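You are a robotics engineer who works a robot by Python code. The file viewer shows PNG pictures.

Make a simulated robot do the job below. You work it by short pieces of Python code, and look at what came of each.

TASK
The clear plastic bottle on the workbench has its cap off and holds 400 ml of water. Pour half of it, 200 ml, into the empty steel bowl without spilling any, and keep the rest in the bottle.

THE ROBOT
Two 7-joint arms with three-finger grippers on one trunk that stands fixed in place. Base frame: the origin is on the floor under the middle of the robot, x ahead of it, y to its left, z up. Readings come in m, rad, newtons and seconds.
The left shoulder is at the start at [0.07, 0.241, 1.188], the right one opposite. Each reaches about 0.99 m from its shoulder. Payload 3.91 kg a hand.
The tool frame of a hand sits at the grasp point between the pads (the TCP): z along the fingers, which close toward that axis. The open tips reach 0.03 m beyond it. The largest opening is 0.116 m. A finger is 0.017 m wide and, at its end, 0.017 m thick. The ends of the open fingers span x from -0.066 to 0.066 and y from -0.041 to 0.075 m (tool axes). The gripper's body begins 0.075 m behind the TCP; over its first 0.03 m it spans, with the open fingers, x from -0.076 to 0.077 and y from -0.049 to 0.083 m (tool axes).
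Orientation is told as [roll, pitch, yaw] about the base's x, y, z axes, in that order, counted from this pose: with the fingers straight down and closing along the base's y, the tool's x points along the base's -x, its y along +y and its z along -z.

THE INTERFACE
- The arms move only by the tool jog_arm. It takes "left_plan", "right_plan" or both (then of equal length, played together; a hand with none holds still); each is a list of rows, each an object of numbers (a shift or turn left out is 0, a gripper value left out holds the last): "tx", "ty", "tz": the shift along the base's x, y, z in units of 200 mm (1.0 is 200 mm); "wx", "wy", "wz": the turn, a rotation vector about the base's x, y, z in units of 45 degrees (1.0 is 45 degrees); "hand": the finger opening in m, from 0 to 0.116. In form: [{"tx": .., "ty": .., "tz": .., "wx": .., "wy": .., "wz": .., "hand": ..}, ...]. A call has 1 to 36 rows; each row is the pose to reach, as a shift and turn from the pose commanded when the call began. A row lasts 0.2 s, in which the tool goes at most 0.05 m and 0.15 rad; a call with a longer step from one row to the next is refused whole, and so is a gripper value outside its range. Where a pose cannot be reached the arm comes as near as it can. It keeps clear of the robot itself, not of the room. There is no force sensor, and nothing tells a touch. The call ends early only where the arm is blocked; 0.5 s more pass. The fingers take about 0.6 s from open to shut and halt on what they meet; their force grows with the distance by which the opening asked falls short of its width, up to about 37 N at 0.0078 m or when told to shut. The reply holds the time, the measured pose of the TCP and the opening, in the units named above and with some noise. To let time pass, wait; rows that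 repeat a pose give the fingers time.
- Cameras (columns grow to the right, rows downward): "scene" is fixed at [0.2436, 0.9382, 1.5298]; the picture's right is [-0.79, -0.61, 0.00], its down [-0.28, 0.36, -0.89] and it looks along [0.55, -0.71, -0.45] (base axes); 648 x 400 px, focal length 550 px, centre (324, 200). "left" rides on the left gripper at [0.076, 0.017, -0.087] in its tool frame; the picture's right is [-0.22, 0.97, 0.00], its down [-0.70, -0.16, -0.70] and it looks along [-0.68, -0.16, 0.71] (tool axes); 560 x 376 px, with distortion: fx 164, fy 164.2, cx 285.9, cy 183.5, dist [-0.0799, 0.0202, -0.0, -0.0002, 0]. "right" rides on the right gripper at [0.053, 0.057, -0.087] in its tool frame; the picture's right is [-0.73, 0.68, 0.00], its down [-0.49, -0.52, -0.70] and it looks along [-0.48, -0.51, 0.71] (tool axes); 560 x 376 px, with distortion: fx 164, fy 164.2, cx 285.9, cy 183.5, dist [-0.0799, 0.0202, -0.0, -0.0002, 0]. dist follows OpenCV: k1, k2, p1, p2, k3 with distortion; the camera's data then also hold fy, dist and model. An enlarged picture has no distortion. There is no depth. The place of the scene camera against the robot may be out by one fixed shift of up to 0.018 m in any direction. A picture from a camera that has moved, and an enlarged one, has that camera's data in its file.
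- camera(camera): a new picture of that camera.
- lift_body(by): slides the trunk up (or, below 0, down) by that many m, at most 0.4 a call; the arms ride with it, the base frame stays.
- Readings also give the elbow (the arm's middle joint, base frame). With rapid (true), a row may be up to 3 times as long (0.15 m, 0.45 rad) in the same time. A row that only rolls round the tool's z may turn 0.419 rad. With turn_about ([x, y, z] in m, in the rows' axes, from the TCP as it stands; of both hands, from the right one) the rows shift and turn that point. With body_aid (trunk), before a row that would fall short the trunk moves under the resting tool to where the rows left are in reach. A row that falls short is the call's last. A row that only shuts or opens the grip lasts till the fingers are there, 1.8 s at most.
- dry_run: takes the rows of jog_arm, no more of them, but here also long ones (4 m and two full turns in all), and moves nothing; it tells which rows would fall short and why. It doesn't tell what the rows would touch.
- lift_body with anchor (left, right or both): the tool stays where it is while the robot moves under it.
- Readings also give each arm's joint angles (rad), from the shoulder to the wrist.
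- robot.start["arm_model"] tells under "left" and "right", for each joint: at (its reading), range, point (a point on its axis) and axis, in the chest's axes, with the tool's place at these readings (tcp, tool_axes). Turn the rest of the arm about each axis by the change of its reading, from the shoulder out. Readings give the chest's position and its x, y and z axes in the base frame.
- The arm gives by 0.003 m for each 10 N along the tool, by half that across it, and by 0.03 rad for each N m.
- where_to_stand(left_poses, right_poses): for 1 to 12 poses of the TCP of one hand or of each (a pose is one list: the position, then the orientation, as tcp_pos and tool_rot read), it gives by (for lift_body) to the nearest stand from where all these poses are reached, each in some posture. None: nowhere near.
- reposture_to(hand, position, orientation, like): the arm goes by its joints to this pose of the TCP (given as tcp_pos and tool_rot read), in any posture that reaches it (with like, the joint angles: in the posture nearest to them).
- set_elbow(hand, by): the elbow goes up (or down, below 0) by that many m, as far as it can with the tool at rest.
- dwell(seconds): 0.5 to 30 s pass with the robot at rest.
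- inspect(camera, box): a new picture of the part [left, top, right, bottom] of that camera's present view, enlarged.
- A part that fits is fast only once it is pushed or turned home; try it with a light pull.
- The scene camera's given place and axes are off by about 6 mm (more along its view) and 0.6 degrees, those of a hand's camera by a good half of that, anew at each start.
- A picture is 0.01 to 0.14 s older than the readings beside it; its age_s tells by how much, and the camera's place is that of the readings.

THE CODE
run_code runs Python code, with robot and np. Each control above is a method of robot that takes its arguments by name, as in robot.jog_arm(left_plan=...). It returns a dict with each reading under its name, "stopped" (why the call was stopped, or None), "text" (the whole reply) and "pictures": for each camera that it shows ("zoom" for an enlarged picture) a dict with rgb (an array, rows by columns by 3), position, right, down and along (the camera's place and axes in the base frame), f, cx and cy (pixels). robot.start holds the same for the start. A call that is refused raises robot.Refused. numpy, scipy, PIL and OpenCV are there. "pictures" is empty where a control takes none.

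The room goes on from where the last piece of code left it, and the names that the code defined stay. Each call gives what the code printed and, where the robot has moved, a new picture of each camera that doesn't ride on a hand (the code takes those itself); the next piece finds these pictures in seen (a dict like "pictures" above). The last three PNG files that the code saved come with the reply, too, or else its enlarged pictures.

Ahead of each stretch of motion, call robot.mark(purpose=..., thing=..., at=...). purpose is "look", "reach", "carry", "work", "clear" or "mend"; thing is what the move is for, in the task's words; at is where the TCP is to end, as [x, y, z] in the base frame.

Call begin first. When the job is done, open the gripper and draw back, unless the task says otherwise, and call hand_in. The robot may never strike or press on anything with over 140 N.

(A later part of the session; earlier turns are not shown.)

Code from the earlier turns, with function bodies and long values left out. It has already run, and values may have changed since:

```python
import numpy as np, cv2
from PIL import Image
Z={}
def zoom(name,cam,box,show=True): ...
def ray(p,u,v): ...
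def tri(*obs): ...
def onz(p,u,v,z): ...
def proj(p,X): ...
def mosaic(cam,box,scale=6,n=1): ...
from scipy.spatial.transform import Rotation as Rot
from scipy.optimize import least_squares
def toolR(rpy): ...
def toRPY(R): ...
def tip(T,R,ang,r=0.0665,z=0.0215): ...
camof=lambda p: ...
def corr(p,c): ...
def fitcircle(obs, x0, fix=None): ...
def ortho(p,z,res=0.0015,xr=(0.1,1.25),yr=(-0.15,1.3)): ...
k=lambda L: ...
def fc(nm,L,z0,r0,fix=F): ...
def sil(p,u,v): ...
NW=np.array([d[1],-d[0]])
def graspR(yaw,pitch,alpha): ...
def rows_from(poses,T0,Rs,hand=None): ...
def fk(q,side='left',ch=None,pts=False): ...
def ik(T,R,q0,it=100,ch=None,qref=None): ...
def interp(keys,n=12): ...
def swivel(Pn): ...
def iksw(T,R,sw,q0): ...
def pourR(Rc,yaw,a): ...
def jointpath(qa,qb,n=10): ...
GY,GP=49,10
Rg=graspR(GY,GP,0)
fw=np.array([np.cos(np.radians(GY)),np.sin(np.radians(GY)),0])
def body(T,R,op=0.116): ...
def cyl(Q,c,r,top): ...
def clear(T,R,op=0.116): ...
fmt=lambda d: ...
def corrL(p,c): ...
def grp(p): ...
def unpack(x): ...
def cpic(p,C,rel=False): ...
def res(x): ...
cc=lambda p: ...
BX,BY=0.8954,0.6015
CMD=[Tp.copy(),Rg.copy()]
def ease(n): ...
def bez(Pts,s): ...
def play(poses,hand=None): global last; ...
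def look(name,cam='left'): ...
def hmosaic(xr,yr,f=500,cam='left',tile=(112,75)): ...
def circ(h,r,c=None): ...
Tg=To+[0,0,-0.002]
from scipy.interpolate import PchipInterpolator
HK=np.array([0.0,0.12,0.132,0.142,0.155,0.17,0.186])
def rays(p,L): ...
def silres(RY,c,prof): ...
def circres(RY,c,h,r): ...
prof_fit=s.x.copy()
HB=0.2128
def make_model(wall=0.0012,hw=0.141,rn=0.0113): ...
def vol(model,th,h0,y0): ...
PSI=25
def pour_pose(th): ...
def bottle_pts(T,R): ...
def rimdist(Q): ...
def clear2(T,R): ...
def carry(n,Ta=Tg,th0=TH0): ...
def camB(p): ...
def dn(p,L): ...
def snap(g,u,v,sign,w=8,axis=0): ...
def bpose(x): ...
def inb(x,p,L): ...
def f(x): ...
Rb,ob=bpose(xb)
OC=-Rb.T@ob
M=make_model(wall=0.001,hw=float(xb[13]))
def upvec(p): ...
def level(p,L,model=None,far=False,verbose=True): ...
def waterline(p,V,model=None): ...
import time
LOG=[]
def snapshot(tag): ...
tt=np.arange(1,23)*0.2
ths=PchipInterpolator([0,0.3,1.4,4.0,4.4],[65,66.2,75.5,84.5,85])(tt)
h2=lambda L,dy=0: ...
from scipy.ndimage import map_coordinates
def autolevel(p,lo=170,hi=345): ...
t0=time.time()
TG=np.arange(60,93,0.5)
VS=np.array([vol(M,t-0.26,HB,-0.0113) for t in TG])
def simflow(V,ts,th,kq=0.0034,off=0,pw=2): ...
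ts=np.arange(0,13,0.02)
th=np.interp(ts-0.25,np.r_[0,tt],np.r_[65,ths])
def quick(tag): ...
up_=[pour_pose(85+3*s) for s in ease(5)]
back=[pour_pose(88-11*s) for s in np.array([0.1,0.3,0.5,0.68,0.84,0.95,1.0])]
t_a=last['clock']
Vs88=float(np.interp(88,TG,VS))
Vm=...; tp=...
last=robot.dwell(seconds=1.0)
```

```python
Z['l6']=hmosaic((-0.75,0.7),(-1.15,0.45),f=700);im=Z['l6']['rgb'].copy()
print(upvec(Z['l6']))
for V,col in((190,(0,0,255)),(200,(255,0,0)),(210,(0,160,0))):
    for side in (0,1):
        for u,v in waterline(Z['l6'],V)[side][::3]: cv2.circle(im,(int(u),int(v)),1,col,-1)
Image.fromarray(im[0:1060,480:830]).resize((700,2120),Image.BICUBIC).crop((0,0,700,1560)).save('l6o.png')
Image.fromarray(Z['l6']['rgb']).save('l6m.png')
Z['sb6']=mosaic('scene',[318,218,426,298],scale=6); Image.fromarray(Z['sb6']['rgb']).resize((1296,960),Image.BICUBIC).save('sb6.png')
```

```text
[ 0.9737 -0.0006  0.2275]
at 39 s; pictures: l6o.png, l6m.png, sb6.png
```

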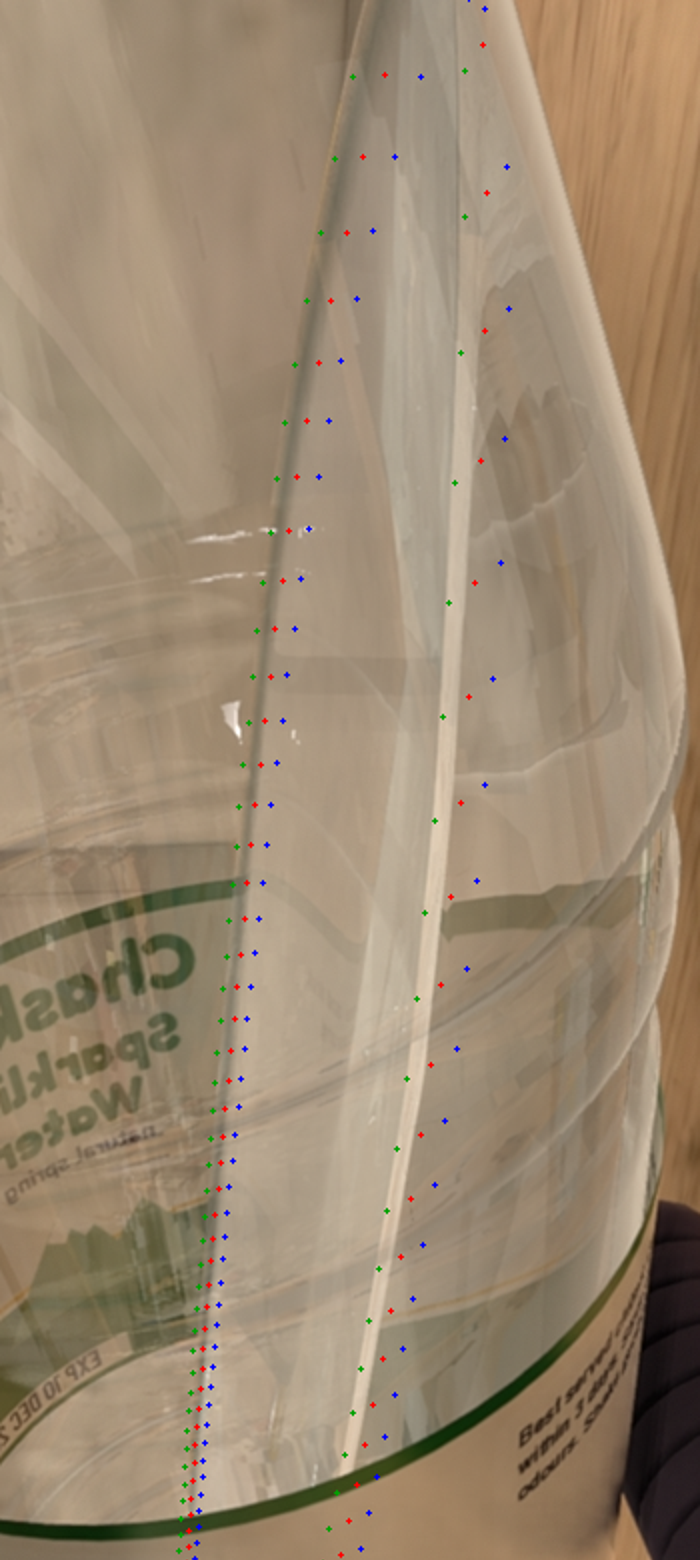

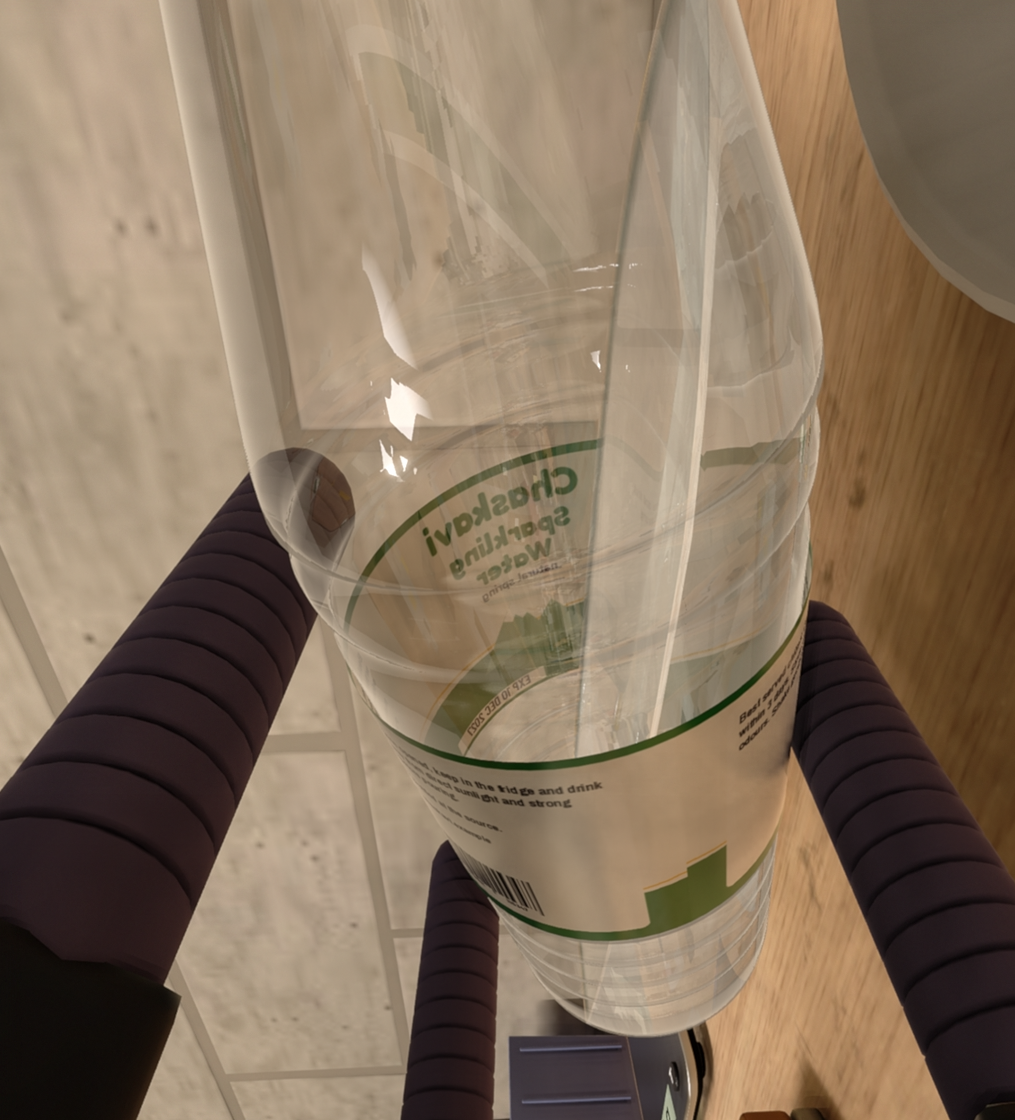

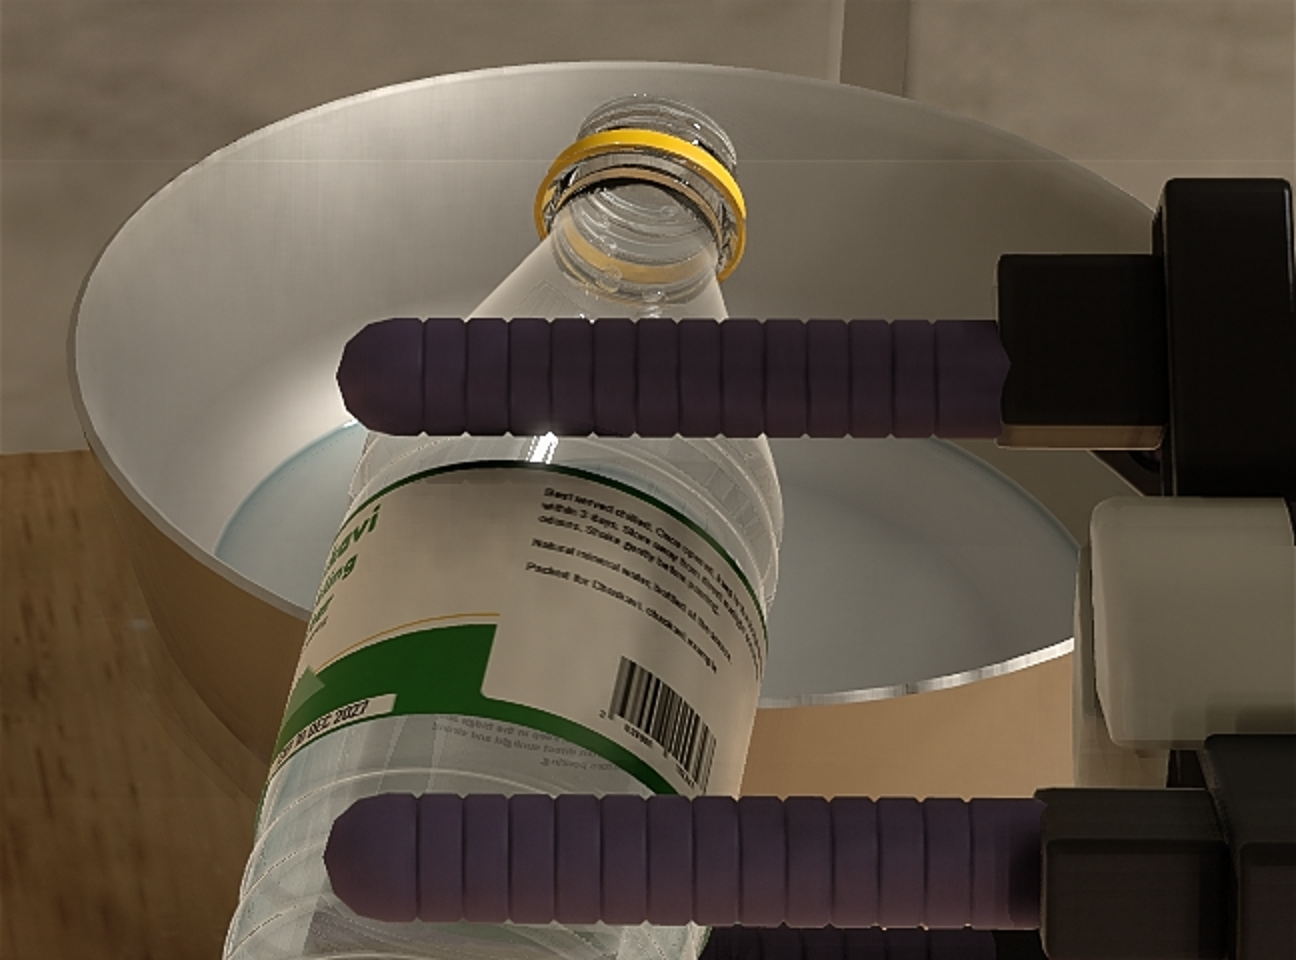

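```python
def make2(rbody,hw=0.1422,wall=0.0009,rn=0.0113):
    pr=PchipInterpolator(HK,np.r_[prof_fit[4],prof_fit[4:10]])
    h=np.linspace(0,HB,2129);r=np.where(h<0.186,pr(np.minimum(h,0.186))-wall,rn);r=np.minimum(np.maximum(r,rn),rbody)
    dv=np.pi*r*r*1e-4*1e6;i=int(hw/1e-4);c=np.cumsum(dv[:i][::-1]);j=i-np.searchsorted(c,400)
    r[:max(j,0)]=0
    return h,r,j*1e-4
cv=lambda L:[(480+u/2,v/2) for u,v in L]
near_lo=cv([(476,300),(472,450),(463,600),(454,750),(442,900),(425,1060),(400,1220),(375,1360),(358,1460)])
near_hi=cv([(460,300),(455,450),(446,600),(436,750),(425,900),(409,1060),(386,1220),(362,1360),(345,1460)])
far_hi=cv([(344,80),(314,240),(284,420),(260,600),(238,850),(216,1080),(200,1300),(187,1480)])
for rb in (0.0313,0.0308,0.0303):
    Mx=make2(rb);print('rbody',rb,'floor',Mx[2],'cap',round(vol(Mx,0.001,0.3,0),1))
    print('  ref400',level(Z['l4'],[(523,5),(503,150),(484,290),(461,460),(446,600),(432,735)],Mx,verbose=False)[:,2].round(0))
    for nm,L,far in(('lo',near_lo,False),('hi',near_hi,False),('far',far_hi,True)): print('  ',nm,level(Z['l6'],L,Mx,far,verbose=False)[:,2].round(0))
    print('   last flow',level(LOG[-2]['l'],h2([(413,760),(425,870),(442,1000),(470,1150),(492,1310)],750),Mx,verbose=False)[:,2].round(0))
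s6=cc(Z['sb6']);s0=cc(Z['s_bowl'])
rim6=h2([(67,350),(130,212),(300,112),(600,61),(900,96),(1100,172),(130,505),(250,598),(800,707),(1000,677)])
x,e=fitcircle([(s6,rim6)],[0.736,0.162,0.949,0.0995],{2:0.9487});print('rim',x,e);FB={0:x[0],1:x[1]}
print('rim0',fitcircle([(s0,[(119,170),(305,72),(524,190),(335,288),(180,97),(450,105),(170,245),(470,258)])],[0.736,0.162,0.949,0.0995],{2:0.9487}))
wl=h2([(215,552),(240,503),(290,457),(355,421),(935,438),(990,467),(1040,503),(1076,543)])
print('water',fitcircle([(s6,wl)],[x[0],x[1],0.9,0.075],FB))
Image.fromarray(cv2.resize(Z['s_bowl']['rgb'],None,fx=2.5,fy=2.5,interpolation=cv2.INTER_CUBIC)[100:,200:1400]).save('bowl0.png')
Image.fromarray(cv2.resize(Z['l_bowl']['rgb'],None,fx=2.5,fy=2.5,interpolation=cv2.INTER_CUBIC)).save('bowl1.png')
```

```text
rbody 0.0313 floor 0.011300000000000001 cap 474.2
  ref400 [399. 400. 400. 401. 399. 395.]
   lo [205. 204. 205. 205. 204. 204. 204. 204. 202.]
   hi [211. 211. 212. 212. 211. 211. 211. 210. 209.]
   far [213. 212. 211. 211. 209. 210. 208. 207.]
   last flow [210. 212. 214. 210. 211.]
rbody 0.0308 floor 0.0074 cap 474.3
  ref400 [400. 401. 401. 402. 400. 396.]
   lo [208. 208. 208. 208. 208. 207. 206. 205. 204.]
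   hi [215. 215. 215. 215. 215. 214. 213. 212. 211.]
   far [216. 216. 215. 214. 213. 214. 212. 211.]
   last flow [210. 213. 214. 210. 211.]
rbody 0.0303 floor 0.0032 cap 474.2
  ref400 [401. 402. 402. 403. 401. 397.]
   lo [212. 211. 212. 212. 211. 211. 209. 208. 206.]
   hi [219. 218. 219. 219. 219. 218. 216. 215. 214.]
   far [220. 219. 219. 219. 218. 219. 217. 216.]
   last flow [211. 213. 215. 211. 212.]
rim [0.7356 0.1619 0.9487 0.1002] 0.82
rim0 (array([0.736 , 0.1619, 0.9487, 0.0994]), np.float64(1.02))
water (array([0.7356, 0.1619, 0.8992, 0.0761]), np.float64(0.73))
at 39 s; pictures: bowl0.png, bowl1.png
```

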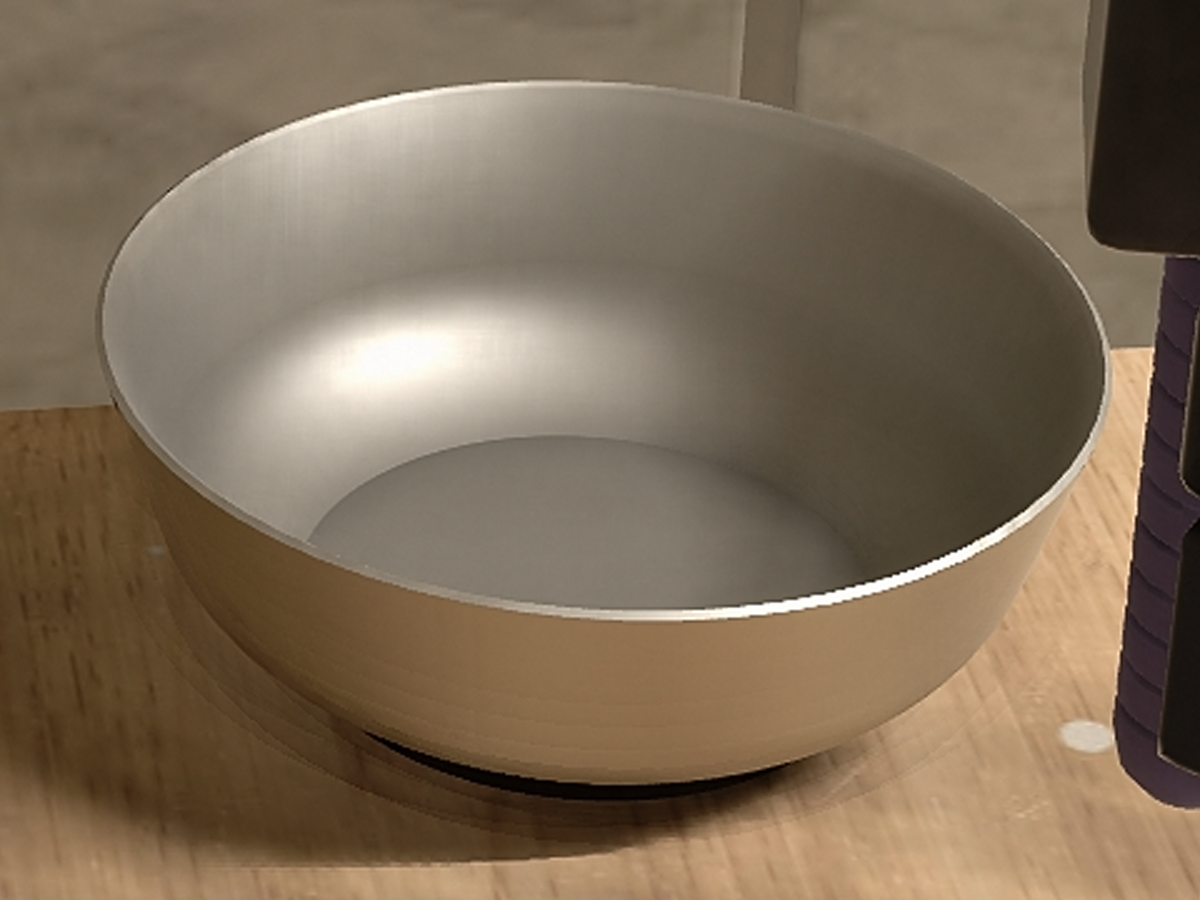

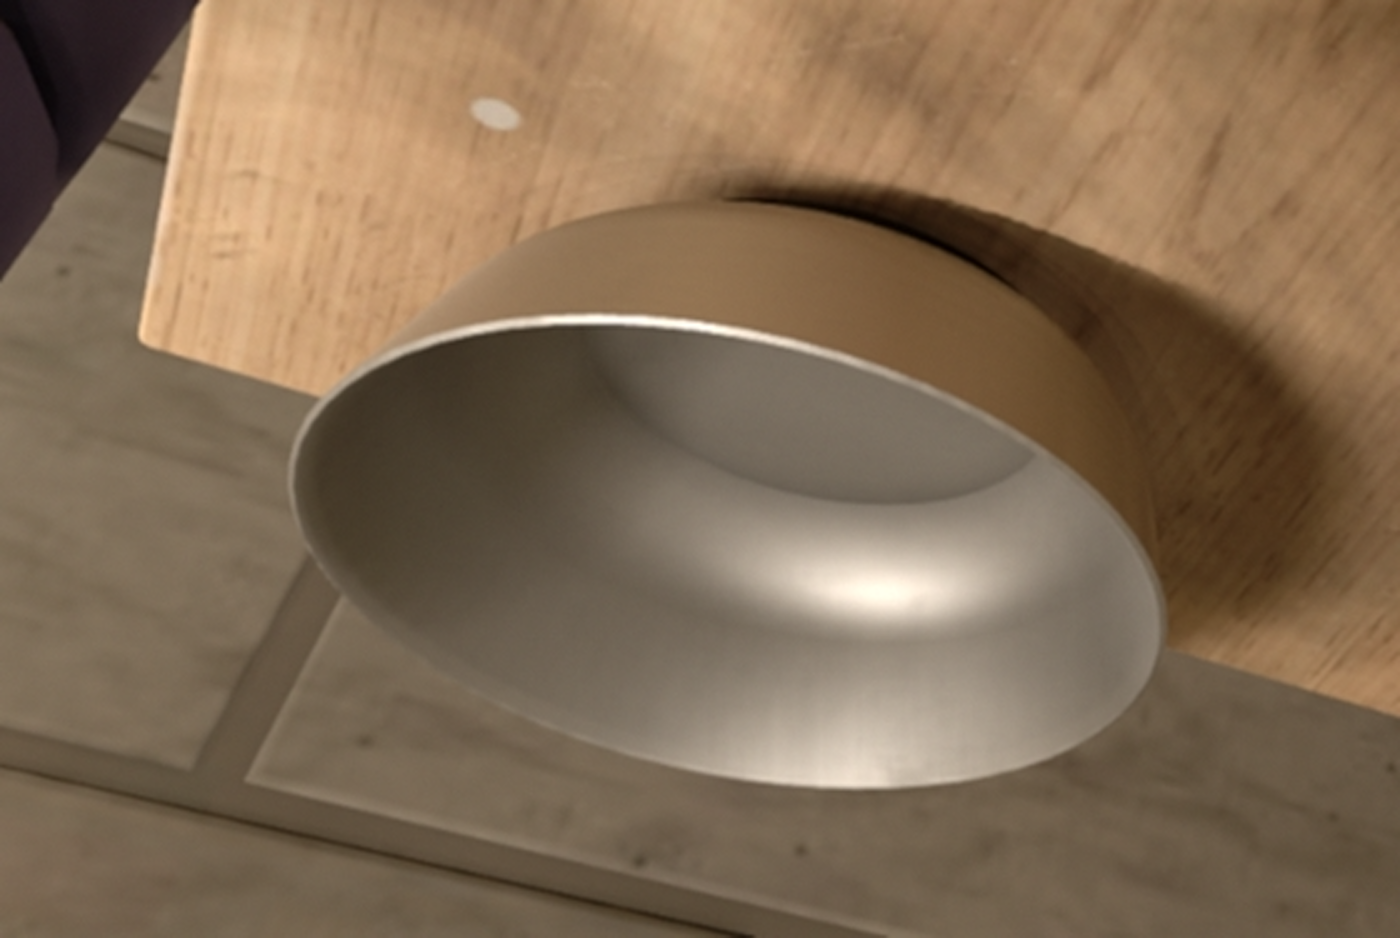

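```python
b0=lambda L:[((u+200)/2.5,(v+100)/2.5) for u,v in L];b1=lambda L:[(u/2.5,v/2.5) for u,v in L]
lb0=cc(Z['l_bowl'])
rimS=b0([(95,320),(135,230),(250,138),(400,93),(560,79),(750,101),(950,169),(1060,260),(1112,370),(1080,475),(960,563),(800,610),(640,621),(450,600),(250,535),(140,440)])
rimL=b1([(288,480),(320,400),(440,330),(600,314),(800,340),(1000,420),(1120,520),(1167,630),(1120,722),(1000,775),(860,791),(650,760),(450,680),(320,570)])
flS=b0([(312,535),(340,500),(400,464),(470,443),(560,435),(640,443),(720,464),(790,497),(840,537)])
flL=b1([(592,350),(630,407),(700,458),(780,491),(880,505),(970,493),(1030,460)])
xr,e=fitcircle([(s0,rimS),(lb0,rimL)],[0.736,0.162,0.949,0.0995]);print('rim both',xr,e)
for nm,p,ri,fl in(('scene',s0,rimS,flS),('left',lb0,rimL,flL)):
    x,e=fitcircle([(p,ri)],xr,{2:xr[2]});xf,e2=fitcircle([(p,fl)],[x[0],x[1],0.887,0.057],{0:x[0],1:x[1]});print(nm,x,e,'floor',xf,e2)
    if nm=='scene':
        xs=x;xw,e=fitcircle([(s6,wl)],[x[0],x[1],0.9,0.075],{0:x[0],1:x[1]});print('water',xw,e);xfs=xf
print('foot',fitcircle([(s0,b0([(368,735),(430,768),(520,792),(610,799),(700,791),(780,768)]))],[xs[0],xs[1],0.878,0.06],{0:xs[0],1:xs[1]}))
for zf,rf_ in ((xfs[2],xfs[3]),(0.886,0.0565),(0.885,0.056)):
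    pz=PchipInterpolator([zf,xw[2],0.915,0.9487],[rf_,xw[3],0.0868,0.0985]);z=np.linspace(zf,xw[2],200);print(zf,np.trapezoid(np.pi*pz(z)**2,z)*1e6)
```

```text
rim both [0.7353 0.1625 0.9494 0.1   ] 1.1
scene [0.7349 0.163  0.9494 0.1   ] 1.0 floor [0.7349 0.163  0.8865 0.0583] 0.31
water [0.7349 0.163  0.9    0.0761] 0.71
left [0.736  0.1616 0.9494 0.1001] 0.55 floor [0.736  0.1616 0.8866 0.0577] 0.47
foot (array([0.7349, 0.163 , 0.881 , 0.0614]), np.float64(0.33))
0.8865 197.01535008039824
0.886 200.1352749152093
0.885 212.858547544916
at 39 s; pictures: none, as the robot has not moved
```

```python
robot.mark(purpose='work',thing='pour the last few ml into the steel bowl',at=[float(v) for v in pour_pose(88)[0]])
play([pour_pose(77+11*s) for s in (0.07,0.22,0.41,0.6,0.76,0.88,0.96,1.0)]);t_a=tp=last['clock'];Vm=210.;V=quick('h')
for i in range(6):
    last=robot.dwell(seconds=0.5);V=quick(f'i{i}');dt=last['clock']-tp;tp=last['clock']
    Vm-=dt*0.0027*(Vm-Vs88)**2
    if abs(V-Vm)<12: Vm+=0.3*(V-Vm)
    print('   est',round(Vm,1))
    if Vm<=204.8: break
play(back)
last=robot.dwell(seconds=1.0)
Z['l7']=hmosaic((-0.75,0.7),(-1.15,0.45),f=700);im=Z['l7']['rgb'].copy()
for V,col in((190,(0,0,255)),(200,(255,0,0)),(210,(0,160,0))):
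    for side in (0,1):
        for u,v in waterline(Z['l7'],V)[side][::3]: cv2.circle(im,(int(u),int(v)),1,col,-1)
Image.fromarray(im[0:1060,480:830]).resize((700,2120),Image.BICUBIC).crop((0,0,700,1560)).save('l7o.png')
Z['sb7']=mosaic('scene',[318,218,426,298],scale=6); Image.fromarray(Z['sb7']['rgb']).resize((1296,960),Image.BICUBIC).save('sb7.png')
```

```text
t 40.4 stopped None T [0.6581 0.3104 1.0036] err [ 0.0001 -0.0011 -0.0005] roterr [-0.0021  0.0019  0.0001] open 0.087 q [2.236, -0.12, 0.089, 2.075, 0.229, 1.747, 0.965] elbow [0.3802, 0.1965, 1.3907]
h 40.4 210.9 24.9
i0 41.0 209.7 24.9
   est 207.9
i1 41.6 208.7 25.6
   est 206.2
i2 42.1 207.7 26.6
   est 205.2
i3 42.7 206.6 27.8
   est 204.0
t 44.4 stopped None T [0.6564 0.3119 0.9914] err [-0.001  -0.0008 -0.0004] roterr [0.0017 0.0069 0.0038] open 0.0865 q [2.217, -0.051, 0.12, 2.075, 0.18, 1.77, 1.1] elbow [0.3851, 0.2198, 1.3837]
at 45 s; pictures: scene, l7o.png, sb7.png
```

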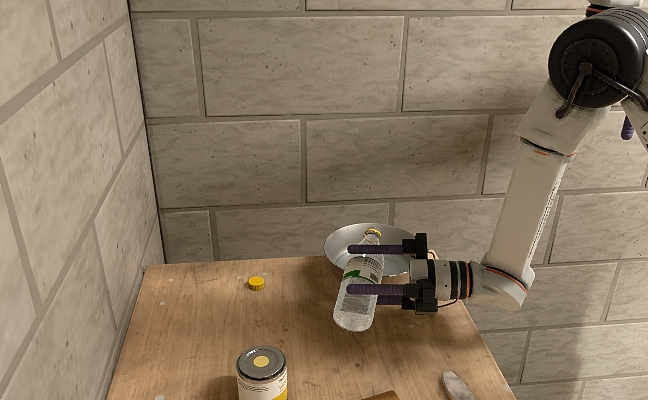

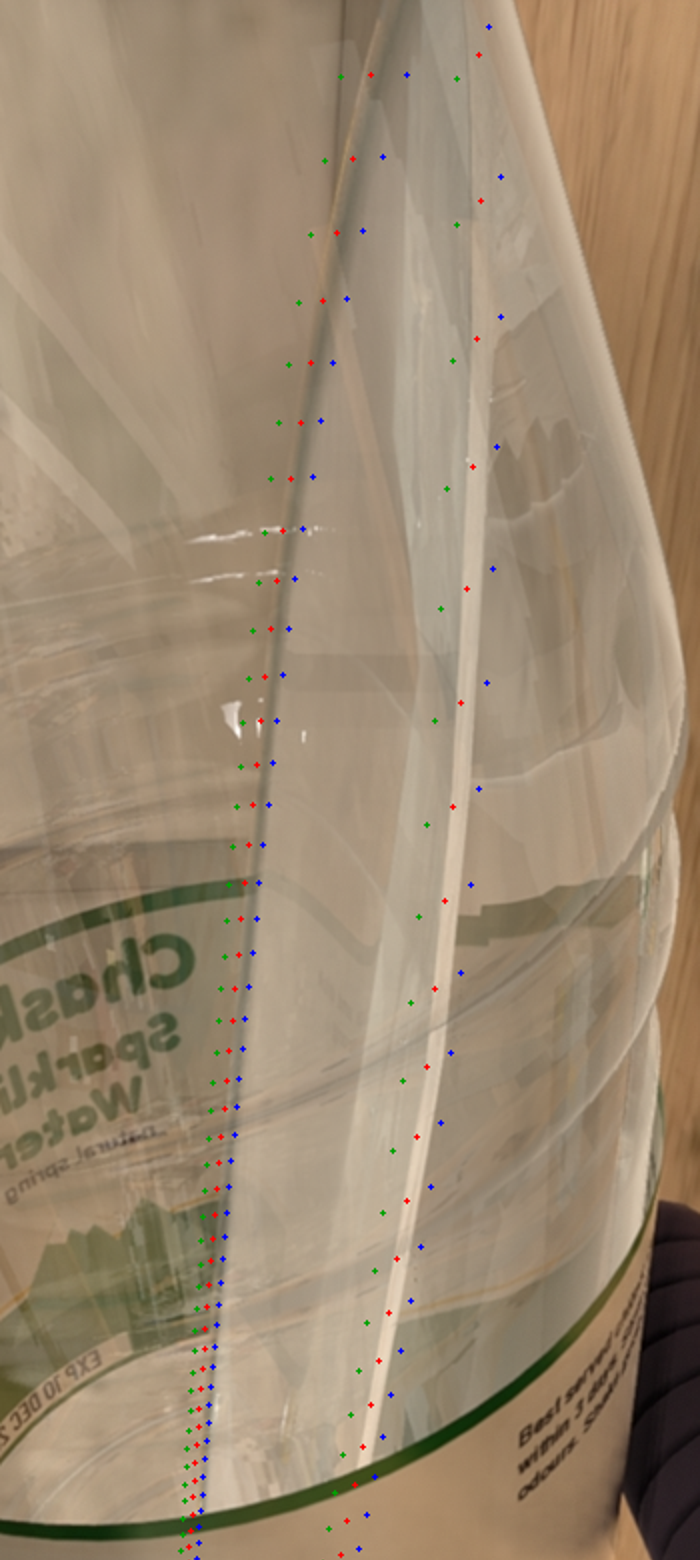

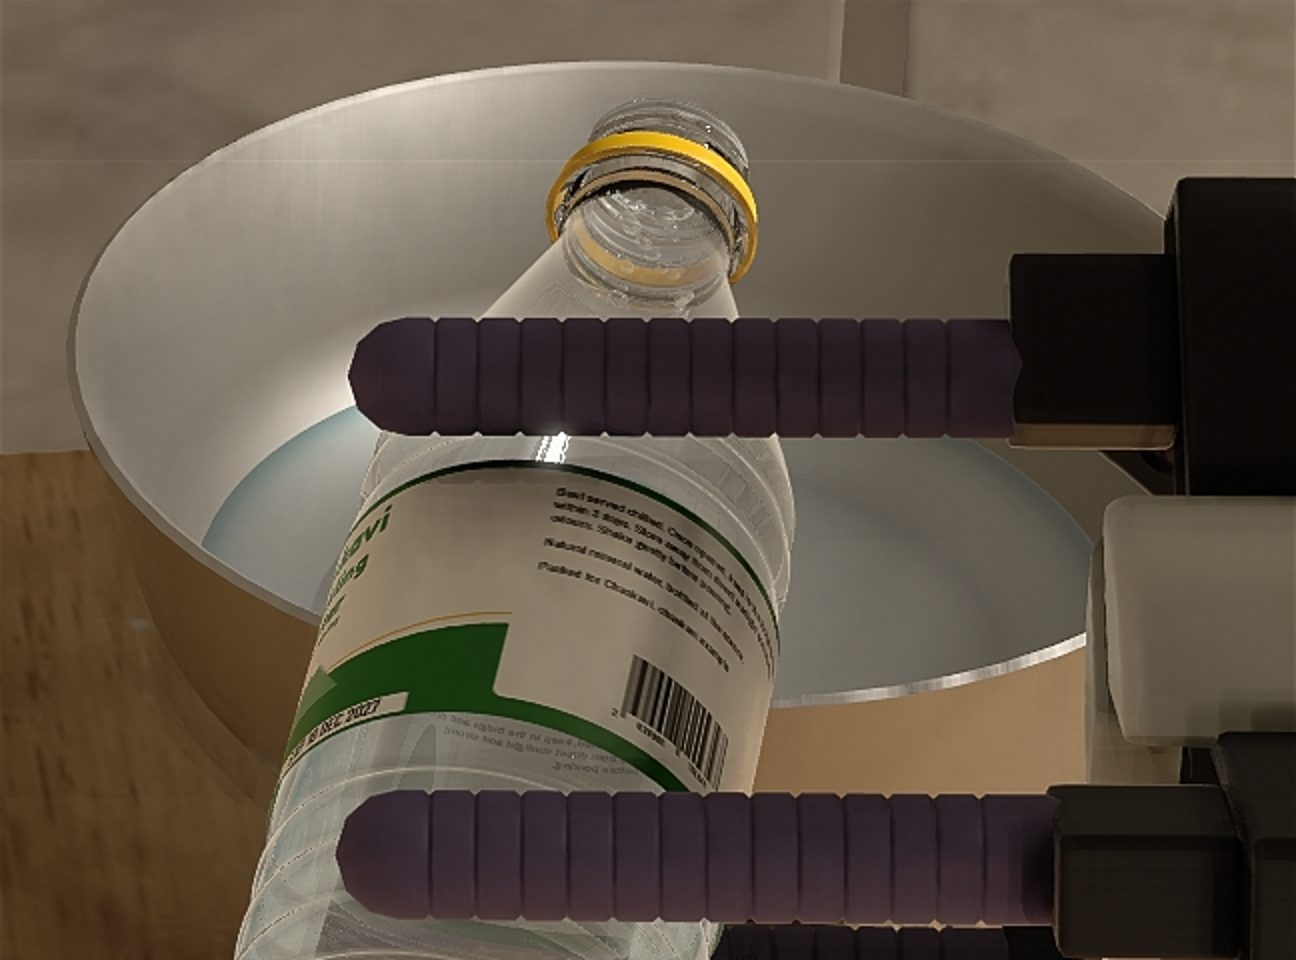

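```python
near_lo7=cv([(489,300),(486,450),(479,600),(470,750),(459,900),(441,1060),(414,1220),(390,1360),(372,1460)])
for rb in (0.0313,0.0308,0.0303): print(rb,level(Z['l7'],near_lo7,make2(rb),verbose=False)[:,2].round(0))
Z['sb8']=mosaic('scene',[318,218,426,298],scale=6); Image.fromarray(Z['sb8']['rgb']).resize((1296,960),Image.BICUBIC).save('sb8.png')
wl7=h2([(203,541),(228,495),(280,447),(355,405),(955,438),(1005,463),(1055,503),(1089,541)])
xw7,e=fitcircle([(cc(Z['sb7']),wl7)],[xs[0],xs[1],0.9,0.075],{0:xs[0],1:xs[1]});print(xw7,e)
pz=PchipInterpolator([xfs[2],xw7[2],0.915,0.9487],[xfs[3],xw7[3],0.0868,0.0985]);z=np.linspace(xfs[2],xw7[2],200);print(np.trapezoid(np.pi*pz(z)**2,z)*1e6)
Tput=Tg-0.012*np.r_[NW,0]+[0,0,0.0003]
def carry_back(n):
    Te,_=pour_pose(77);out=[]
    ctrl=[Te,Te+[0.01,0.005,0.05],np.array([0.80,0.42,1.075]),Tput-0.01*fw+[0,0,0.10],Tput+[0,0,0.006]]
    for i,s in enumerate(ease(n)):
        u=np.clip((i+1)/(n*0.55),0,1);th=77*(1-(0.35*u+0.65*u*u*(3-2*u)))
        yaw=PSI+(GY-PSI)*np.clip((s-0.1)/0.8,0,1)
        out.append((bez(ctrl,s),pourR(graspR(yaw,GP,0),yaw,th),th))
    return out
cb=carry_back(26);prev=CMD
for T,R,th in cb:
    print(round(th),T,'step %.3f %.3f'%(np.linalg.norm(T-prev[0]),Rot.from_matrix(R@prev[1].T).magnitude()),fmt(clear2(T,R)));prev=(T,R)
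print(robot.dry_run(left_plan=rows_from([c[:2] for c in cb],CMD[0],CMD[1]))['text'])
```

```text
0.0313 [196. 195. 196. 196. 195. 195. 196. 195. 194.]
0.0308 [199. 199. 199. 199. 198. 198. 198. 196. 195.]
0.0303 [203. 202. 203. 202. 201. 201. 200. 198. 197.]
[0.7349 0.163  0.9005 0.0785] 0.68
214.75029152185056
74 [0.6576 0.3128 0.9926] step 0.001 0.045 g_table=0.034 g_can=0.133 g_bowl=0.032 g_wall=0.377 b_table=0.050 b_can=0.100 b_bowl=0.017 b_wall=0.354
71 [0.6583 0.3132 0.9951] step 0.003 0.067 g_table=0.039 g_can=0.132 g_bowl=0.041 g_wall=0.376 b_table=0.048 b_can=0.101 b_bowl=0.023 b_wall=0.354
66 [0.6599 0.3142 0.999 ] step 0.004 0.086 g_table=0.046 g_can=0.130 g_bowl=0.039 g_wall=0.374 b_table=0.047 b_can=0.101 b_bowl=0.030 b_wall=0.353
60 [0.6628 0.3163 1.0041] step 0.006 0.100 g_table=0.056 g_can=0.127 g_bowl=0.033 g_wall=0.370 b_table=0.047 b_can=0.101 b_bowl=0.039 b_wall=0.351
53 [0.6675 0.32   1.0101] step 0.008 0.112 g_table=0.067 g_can=0.123 g_bowl=0.028 g_wall=0.365 b_table=0.049 b_can=0.101 b_bowl=0.048 b_wall=0.347
47 [0.6745 0.3257 1.0166] step 0.011 0.121 g_table=0.081 g_can=0.118 g_bowl=0.026 g_wall=0.357 b_table=0.051 b_can=0.099 b_bowl=0.058 b_wall=0.341
40 [0.6839 0.334  1.0235] step 0.014 0.126 g_table=0.095 g_can=0.112 g_bowl=0.031 g_wall=0.346 b_table=0.055 b_can=0.095 b_bowl=0.066 b_wall=0.332
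32 [0.6957 0.3451 1.0303] step 0.018 0.127 g_table=0.110 g_can=0.104 g_bowl=0.042 g_wall=0.331 b_table=0.061 b_can=0.090 b_bowl=0.075 b_wall=0.319
26 [0.7098 0.3592 1.0366] step 0.021 0.124 g_table=0.116 g_can=0.095 g_bowl=0.055 g_wall=0.309 b_table=0.067 b_can=0.085 b_bowl=0.086 b_wall=0.302
19 [0.7257 0.3763 1.0421] step 0.024 0.118 g_table=0.116 g_can=0.087 g_bowl=0.069 g_wall=0.284 b_table=0.074 b_can=0.079 b_bowl=0.098 b_wall=0.281
13 [0.7429 0.396  1.0464] step 0.027 0.108 g_table=0.115 g_can=0.079 g_bowl=0.084 g_wall=0.257 b_table=0.080 b_can=0.074 b_bowl=0.113 b_wall=0.257
8 [0.7607 0.418  1.0492] step 0.028 0.095 g_table=0.114 g_can=0.075 g_bowl=0.099 g_wall=0.229 b_table=0.085 b_can=0.070 b_bowl=0.131 b_wall=0.230
4 [0.7784 0.4414 1.0502] step 0.029 0.079 g_table=0.112 g_can=0.073 g_bowl=0.113 g_wall=0.200 b_table=0.089 b_can=0.070 b_bowl=0.153 b_wall=0.202
1 [0.7955 0.4656 1.0494] step 0.030 0.060 g_table=0.110 g_can=0.062 g_bowl=0.115 g_wall=0.171 b_table=0.090 b_can=0.074 b_bowl=0.178 b_wall=0.173
0 [0.8113 0.4895 1.0465] step 0.029 0.032 g_table=0.106 g_can=0.048 g_bowl=0.116 g_wall=0.143 b_table=0.088 b_can=0.078 b_bowl=0.204 b_wall=0.145
0 [0.8253 0.5123 1.0416] step 0.027 0.029 g_table=0.101 g_can=0.038 g_bowl=0.118 g_wall=0.118 b_table=0.083 b_can=0.086 b_bowl=0.230 b_wall=0.118
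0 [0.8374 0.5332 1.0348] step 0.025 0.028 g_table=0.095 g_can=0.031 g_bowl=0.121 g_wall=0.095 b_table=0.076 b_can=0.096 b_bowl=0.254 b_wall=0.094
0 [0.8473 0.5514 1.0264] step 0.022 0.027 g_table=0.086 g_can=0.026 g_bowl=0.123 g_wall=0.076 b_table=0.068 b_can=0.107 b_bowl=0.274 b_wall=0.074
0 [0.8551 0.5664 1.0168] step 0.019 0.025 g_table=0.077 g_can=0.023 g_bowl=0.124 g_wall=0.060 b_table=0.058 b_can=0.117 b_bowl=0.292 b_wall=0.058
0 [0.8609 0.5782 1.0065] step 0.017 0.023 g_table=0.066 g_can=0.024 g_bowl=0.124 g_wall=0.048 b_table=0.048 b_can=0.125 b_bowl=0.305 b_wall=0.045
0 [0.865  0.5866 0.996 ] step 0.014 0.018 g_table=0.056 g_can=0.027 g_bowl=0.123 g_wall=0.040 b_table=0.037 b_can=0.131 b_bowl=0.315 b_wall=0.036
0 [0.8677 0.5922 0.9859] step 0.012 0.000 g_table=0.046 g_can=0.030 g_bowl=0.124 g_wall=0.034 b_table=0.027 b_can=0.136 b_bowl=0.321 b_wall=0.030
0 [0.8694 0.5955 0.9771] step 0.010 0.000 g_table=0.037 g_can=0.032 g_bowl=0.123 g_wall=0.031 b_table=0.019 b_can=0.138 b_bowl=0.324 b_wall=0.026
0 [0.8703 0.5971 0.97  ] step 0.007 0.000 g_table=0.030 g_can=0.030 g_bowl=0.122 g_wall=0.029 b_table=0.012 b_can=0.139 b_bowl=0.326 b_wall=0.025
0 [0.8707 0.5977 0.9654] step 0.005 0.000 g_table=0.025 g_can=0.027 g_bowl=0.121 g_wall=0.028 b_table=0.007 b_can=0.140 b_bowl=0.327 b_wall=0.024
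0 [0.8708 0.5979 0.9638] step 0.002 0.000 g_table=0.024 g_can=0.026 g_bowl=0.121 g_wall=0.028 b_table=0.005 b_can=0.140 b_bowl=0.327 b_wall=0.024
every row is in reach
at 45 s; pictures: scene, sb8.png
```

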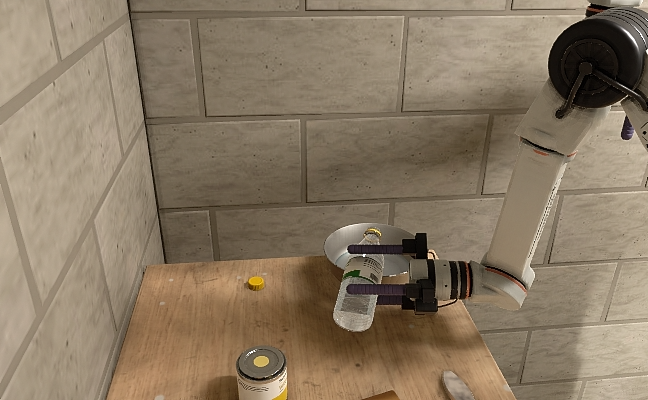

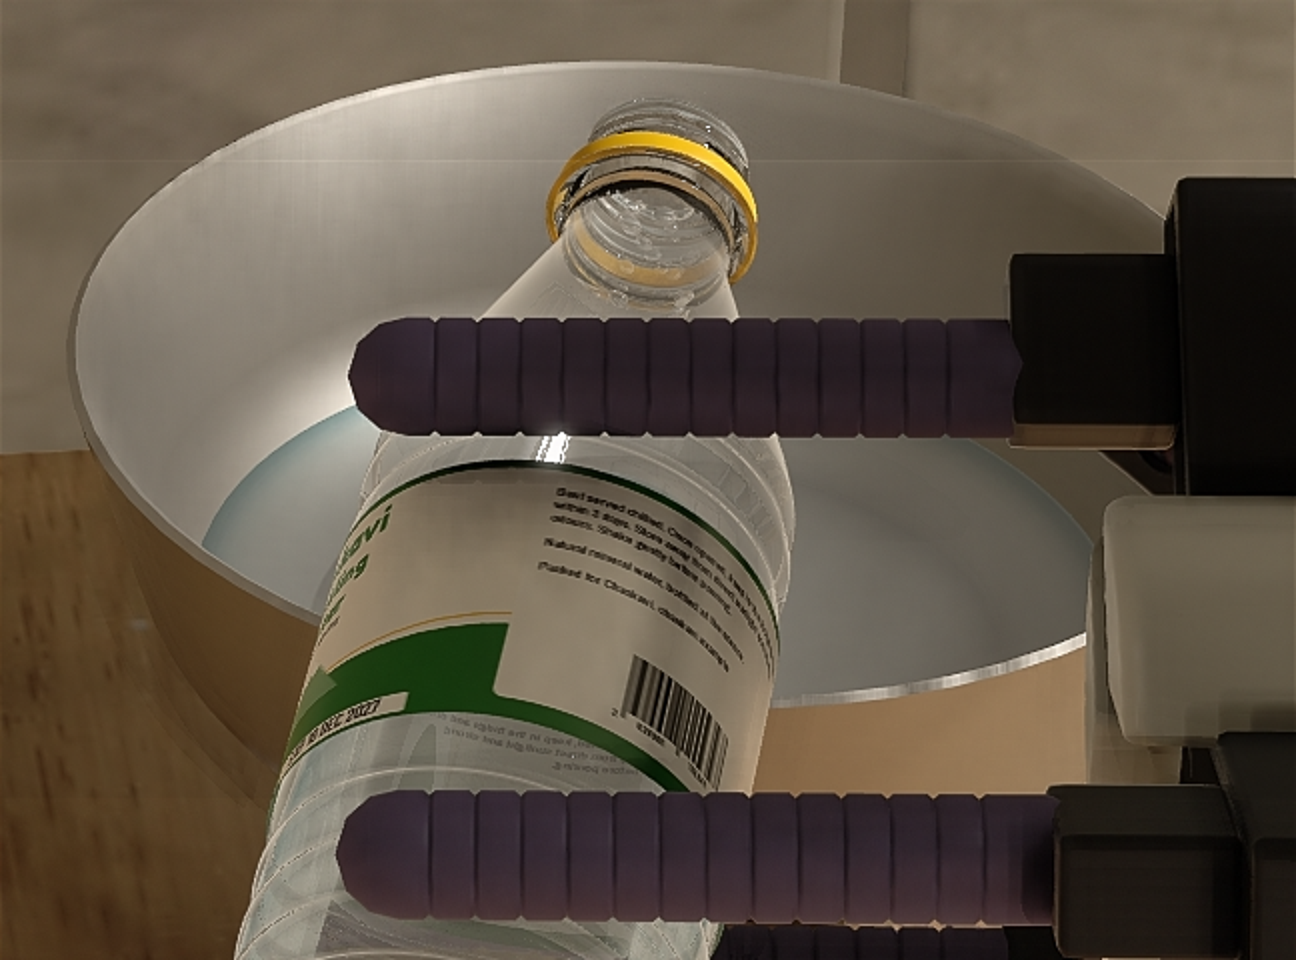

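```python
Tput=Tg-0.010*np.r_[NW,0];Tput[2]=0.9580
def carry_back(n):
    Te,_=pour_pose(77);out=[]
    ctrl=[Te,Te+[0.01,0.005,0.05],np.array([0.80,0.42,1.08]),Tput-0.008*fw+[0,0,0.10],Tput]
    for i,s in enumerate(ease(n)):
        u=np.clip((i+1)/(n*0.55),0,1);th=77*(1-(0.35*u+0.65*u*u*(3-2*u)))
        yaw=PSI+(GY-PSI)*np.clip((s-0.1)/0.8,0,1)
        out.append((bez(ctrl,s),pourR(graspR(yaw,GP,0),yaw,th),th))
    return out
cb=carry_back(27);cl=[clear2(T,R) for T,R,_ in cb];mn={k_:min(c[k_] for c in cl) for k_ in cl[0]};print(fmt(mn));assert mn['g_can']>0.02
print(robot.dry_run(left_plan=rows_from([c[:2] for c in cb],CMD[0],CMD[1]))['text'])
robot.mark(purpose='carry',thing='clear plastic bottle back to its place',at=[float(v) for v in Tput])
play([c[:2] for c in cb])
Z['l9']=hmosaic((-0.75,0.7),(-1.15,0.45),f=700);Image.fromarray(Z['l9']['rgb']).save('l9m.png');print(upvec(Z['l9']))
Z['s9']=mosaic('scene',[80,238,300,400],scale=4); Image.fromarray(Z['s9']['rgb']).save('s9.png')
```

```text
g_table=0.018 g_can=0.023 g_bowl=0.026 g_wall=0.026 b_table=-0.000 b_can=0.071 b_bowl=0.017 b_wall=0.022
every row is in reach
t 51.2 stopped None T [0.8728 0.5995 0.9578] err [ 0.0006  0.0002 -0.0002] roterr [-0.0018 -0.0001 -0.0055] open 0.0865 q [1.723, 0.578, 0.557, 0.958, 0.199, 1.096, 1.922] elbow [0.3905, 0.428, 1.2093]
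[-0.0034 -0.0134  0.9999]
at 51 s; pictures: scene, l9m.png, s9.png
```

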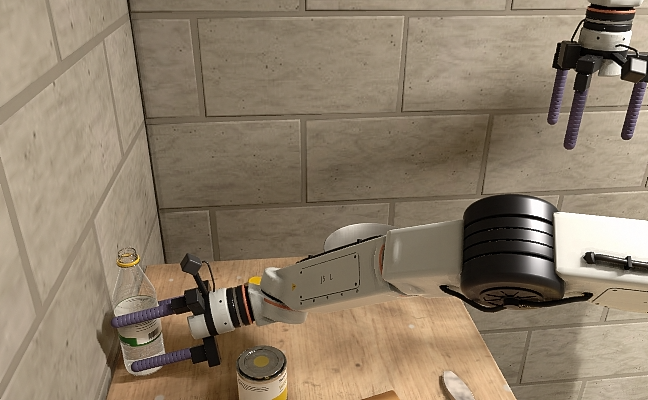

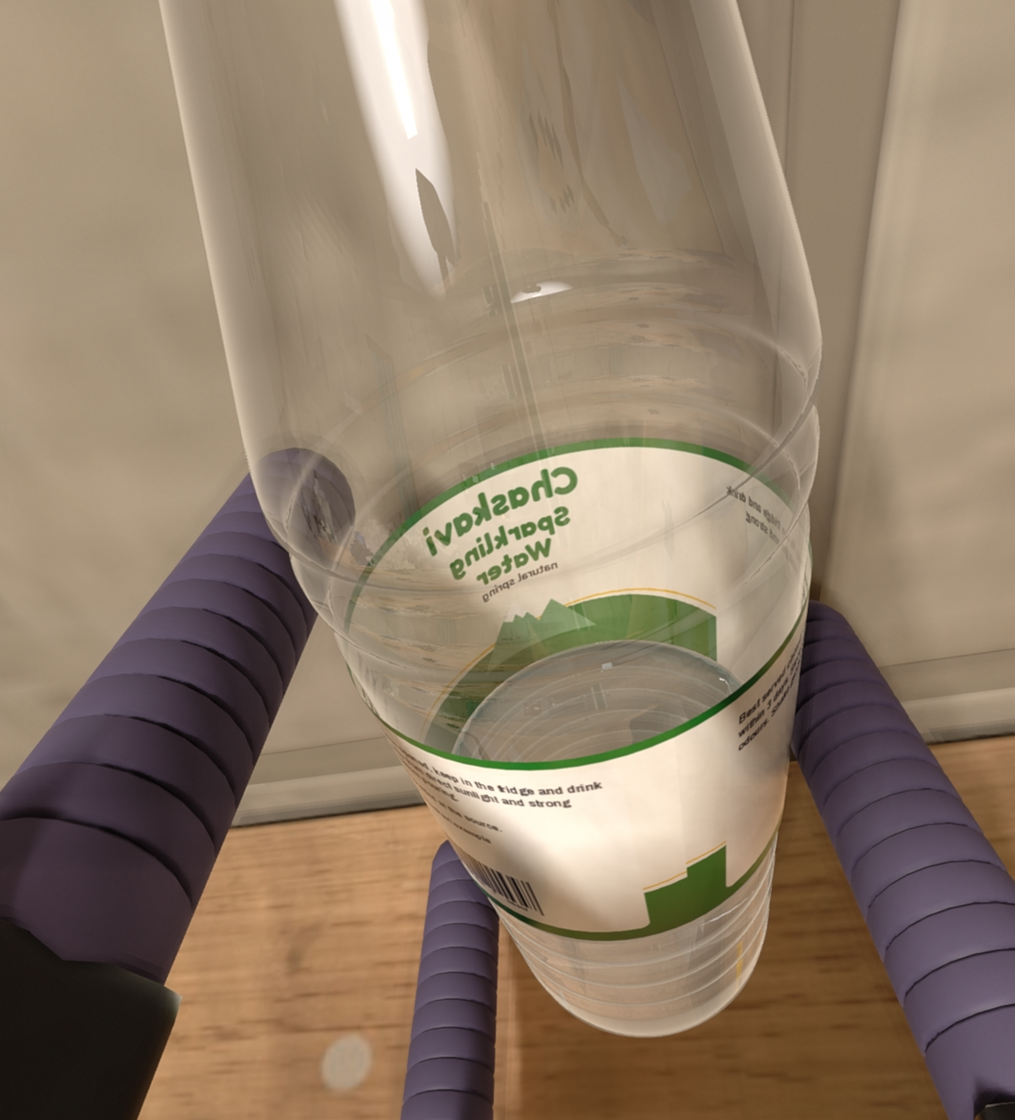

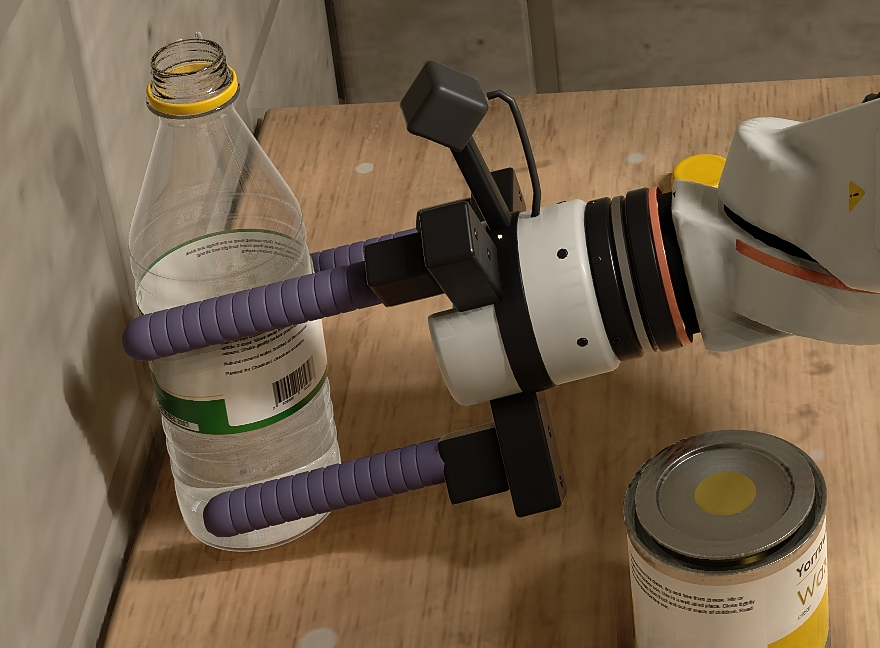

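```python
L=[(455,748),(480,710),(520,676),(570,651),(630,640),(680,647),(720,666),(742,688)]
D=dn(Z['l9'],L)@Rb;up=upvec(Z['l9'])
def g(x):
    t=(x[0]*up[2]-OC@up)/(D@up);return (np.linalg.norm((OC+t[:,None]*D)[:,:2],axis=1)-x[1])*1000
s=least_squares(g,[0.074,0.031],x_scale=1e-3);print('level,r',s.x,s.fun.round(2))
for rb in (0.0313,0.0308,0.0303):
    Mx=make2(rb);hh=least_squares(lambda x:g([x[0],rb]),[0.074],x_scale=1e-3).x[0];print(rb,round(hh,4),round(vol(Mx,0.001,hh,0),1))
Tup=Tput-0.13*fw+[0,0,0.19]
ctrl=[Tput-Rg[:,1]*0.003+[0,0,0.002],Tput-Rg[:,1]*0.003-0.04*fw+[0,0,0.035],Tup+0.06*fw+[0,0,-0.07],Tup]
BX0,BY0=BX,BY;BX,BY=(np.array([0.8937,0.6035])-0.010*NW)
ret=[(bez(ctrl,s_),Rg) for s_ in ease(11)];cl=[clear(T,R) for T,R in ret];print(fmt({k_:min(c[k_] for c in cl) for k_ in cl[0]}))
print(robot.dry_run(left_plan=rows_from(ret,CMD[0],CMD[1]))['text'])
```

```text
level,r [0.0731 0.0293] [ 0.38 -0.37 -0.73 -0.15  0.56  0.5   0.2  -0.38]
0.0313 0.0708 183.1
0.0308 0.0714 190.7
0.0303 0.0719 198.4
table=0.015 can=0.012 bottle=0.009 wall=0.016 bowl=0.118
every row is in reach
at 51 s; pictures: scene
```

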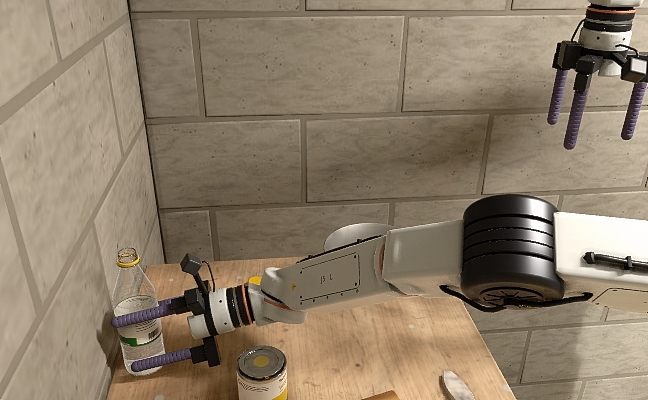

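```python
Ts=Tput-Rg[:,1]*0.003+[0,0,0.002];Tup=Tput-0.115*fw+[0,0,0.17]
ctrl=[Ts,Ts-0.018*fw+[0,0,0.05],Tup+0.06*fw+[0,0,-0.055],Tup]
ret=[(bez(ctrl,s_),Rg) for s_ in ease(11)];cl=[clear(T,R) for T,R in ret];mn={k_:min(c[k_] for c in cl) for k_ in cl[0]};print(fmt(mn));assert mn['can']>0.018
poses=[(Tput,Rg),(Tput,Rg),(Tput,Rg),((Tput+Ts)/2,Rg),(Ts,Rg)]+ret
robot.mark(purpose='clear',thing='clear plastic bottle',at=[float(v) for v in Tup])
play(poses,hand=[0.094,0.106,0.116]+[0.116]*(len(poses)-3))
Z['fin']=mosaic('scene',[80,205,540,400],scale=3); Image.fromarray(Z['fin']['rgb']).save('fin.png')
look('l10');zoom('r10','right',[325,0,560,180])
```

```text
table=0.016 can=0.020 bottle=0.009 wall=0.015 bowl=0.124
t 55.6 stopped None T [0.7965 0.5116 1.1294] err [-0.0002 -0.0009  0.0014] roterr [-0.0006 -0.0018  0.0005] open 0.1158 q [2.264, 0.649, 0.438, 1.562, 0.218, 1.442, 1.693] elbow [0.3192, 0.4544, 1.3586]
r10 (375, 560, 3) {'position': array([0.3795, 0.1084, 1.3388]), 'right': array([ 0.7324,  0.681 , -0.0046]), 'down': array([ 0.4895, -0.5216,  0.6989]), 'along': array([ 0.4734, -0.5141, -0.7152]), 'f': 316.4, 'cx': -37.3, 'cy': 382.1, 'age_s': 0.028}
at 56 s; pictures: scene, fin.png, l10.png, r10.png
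```

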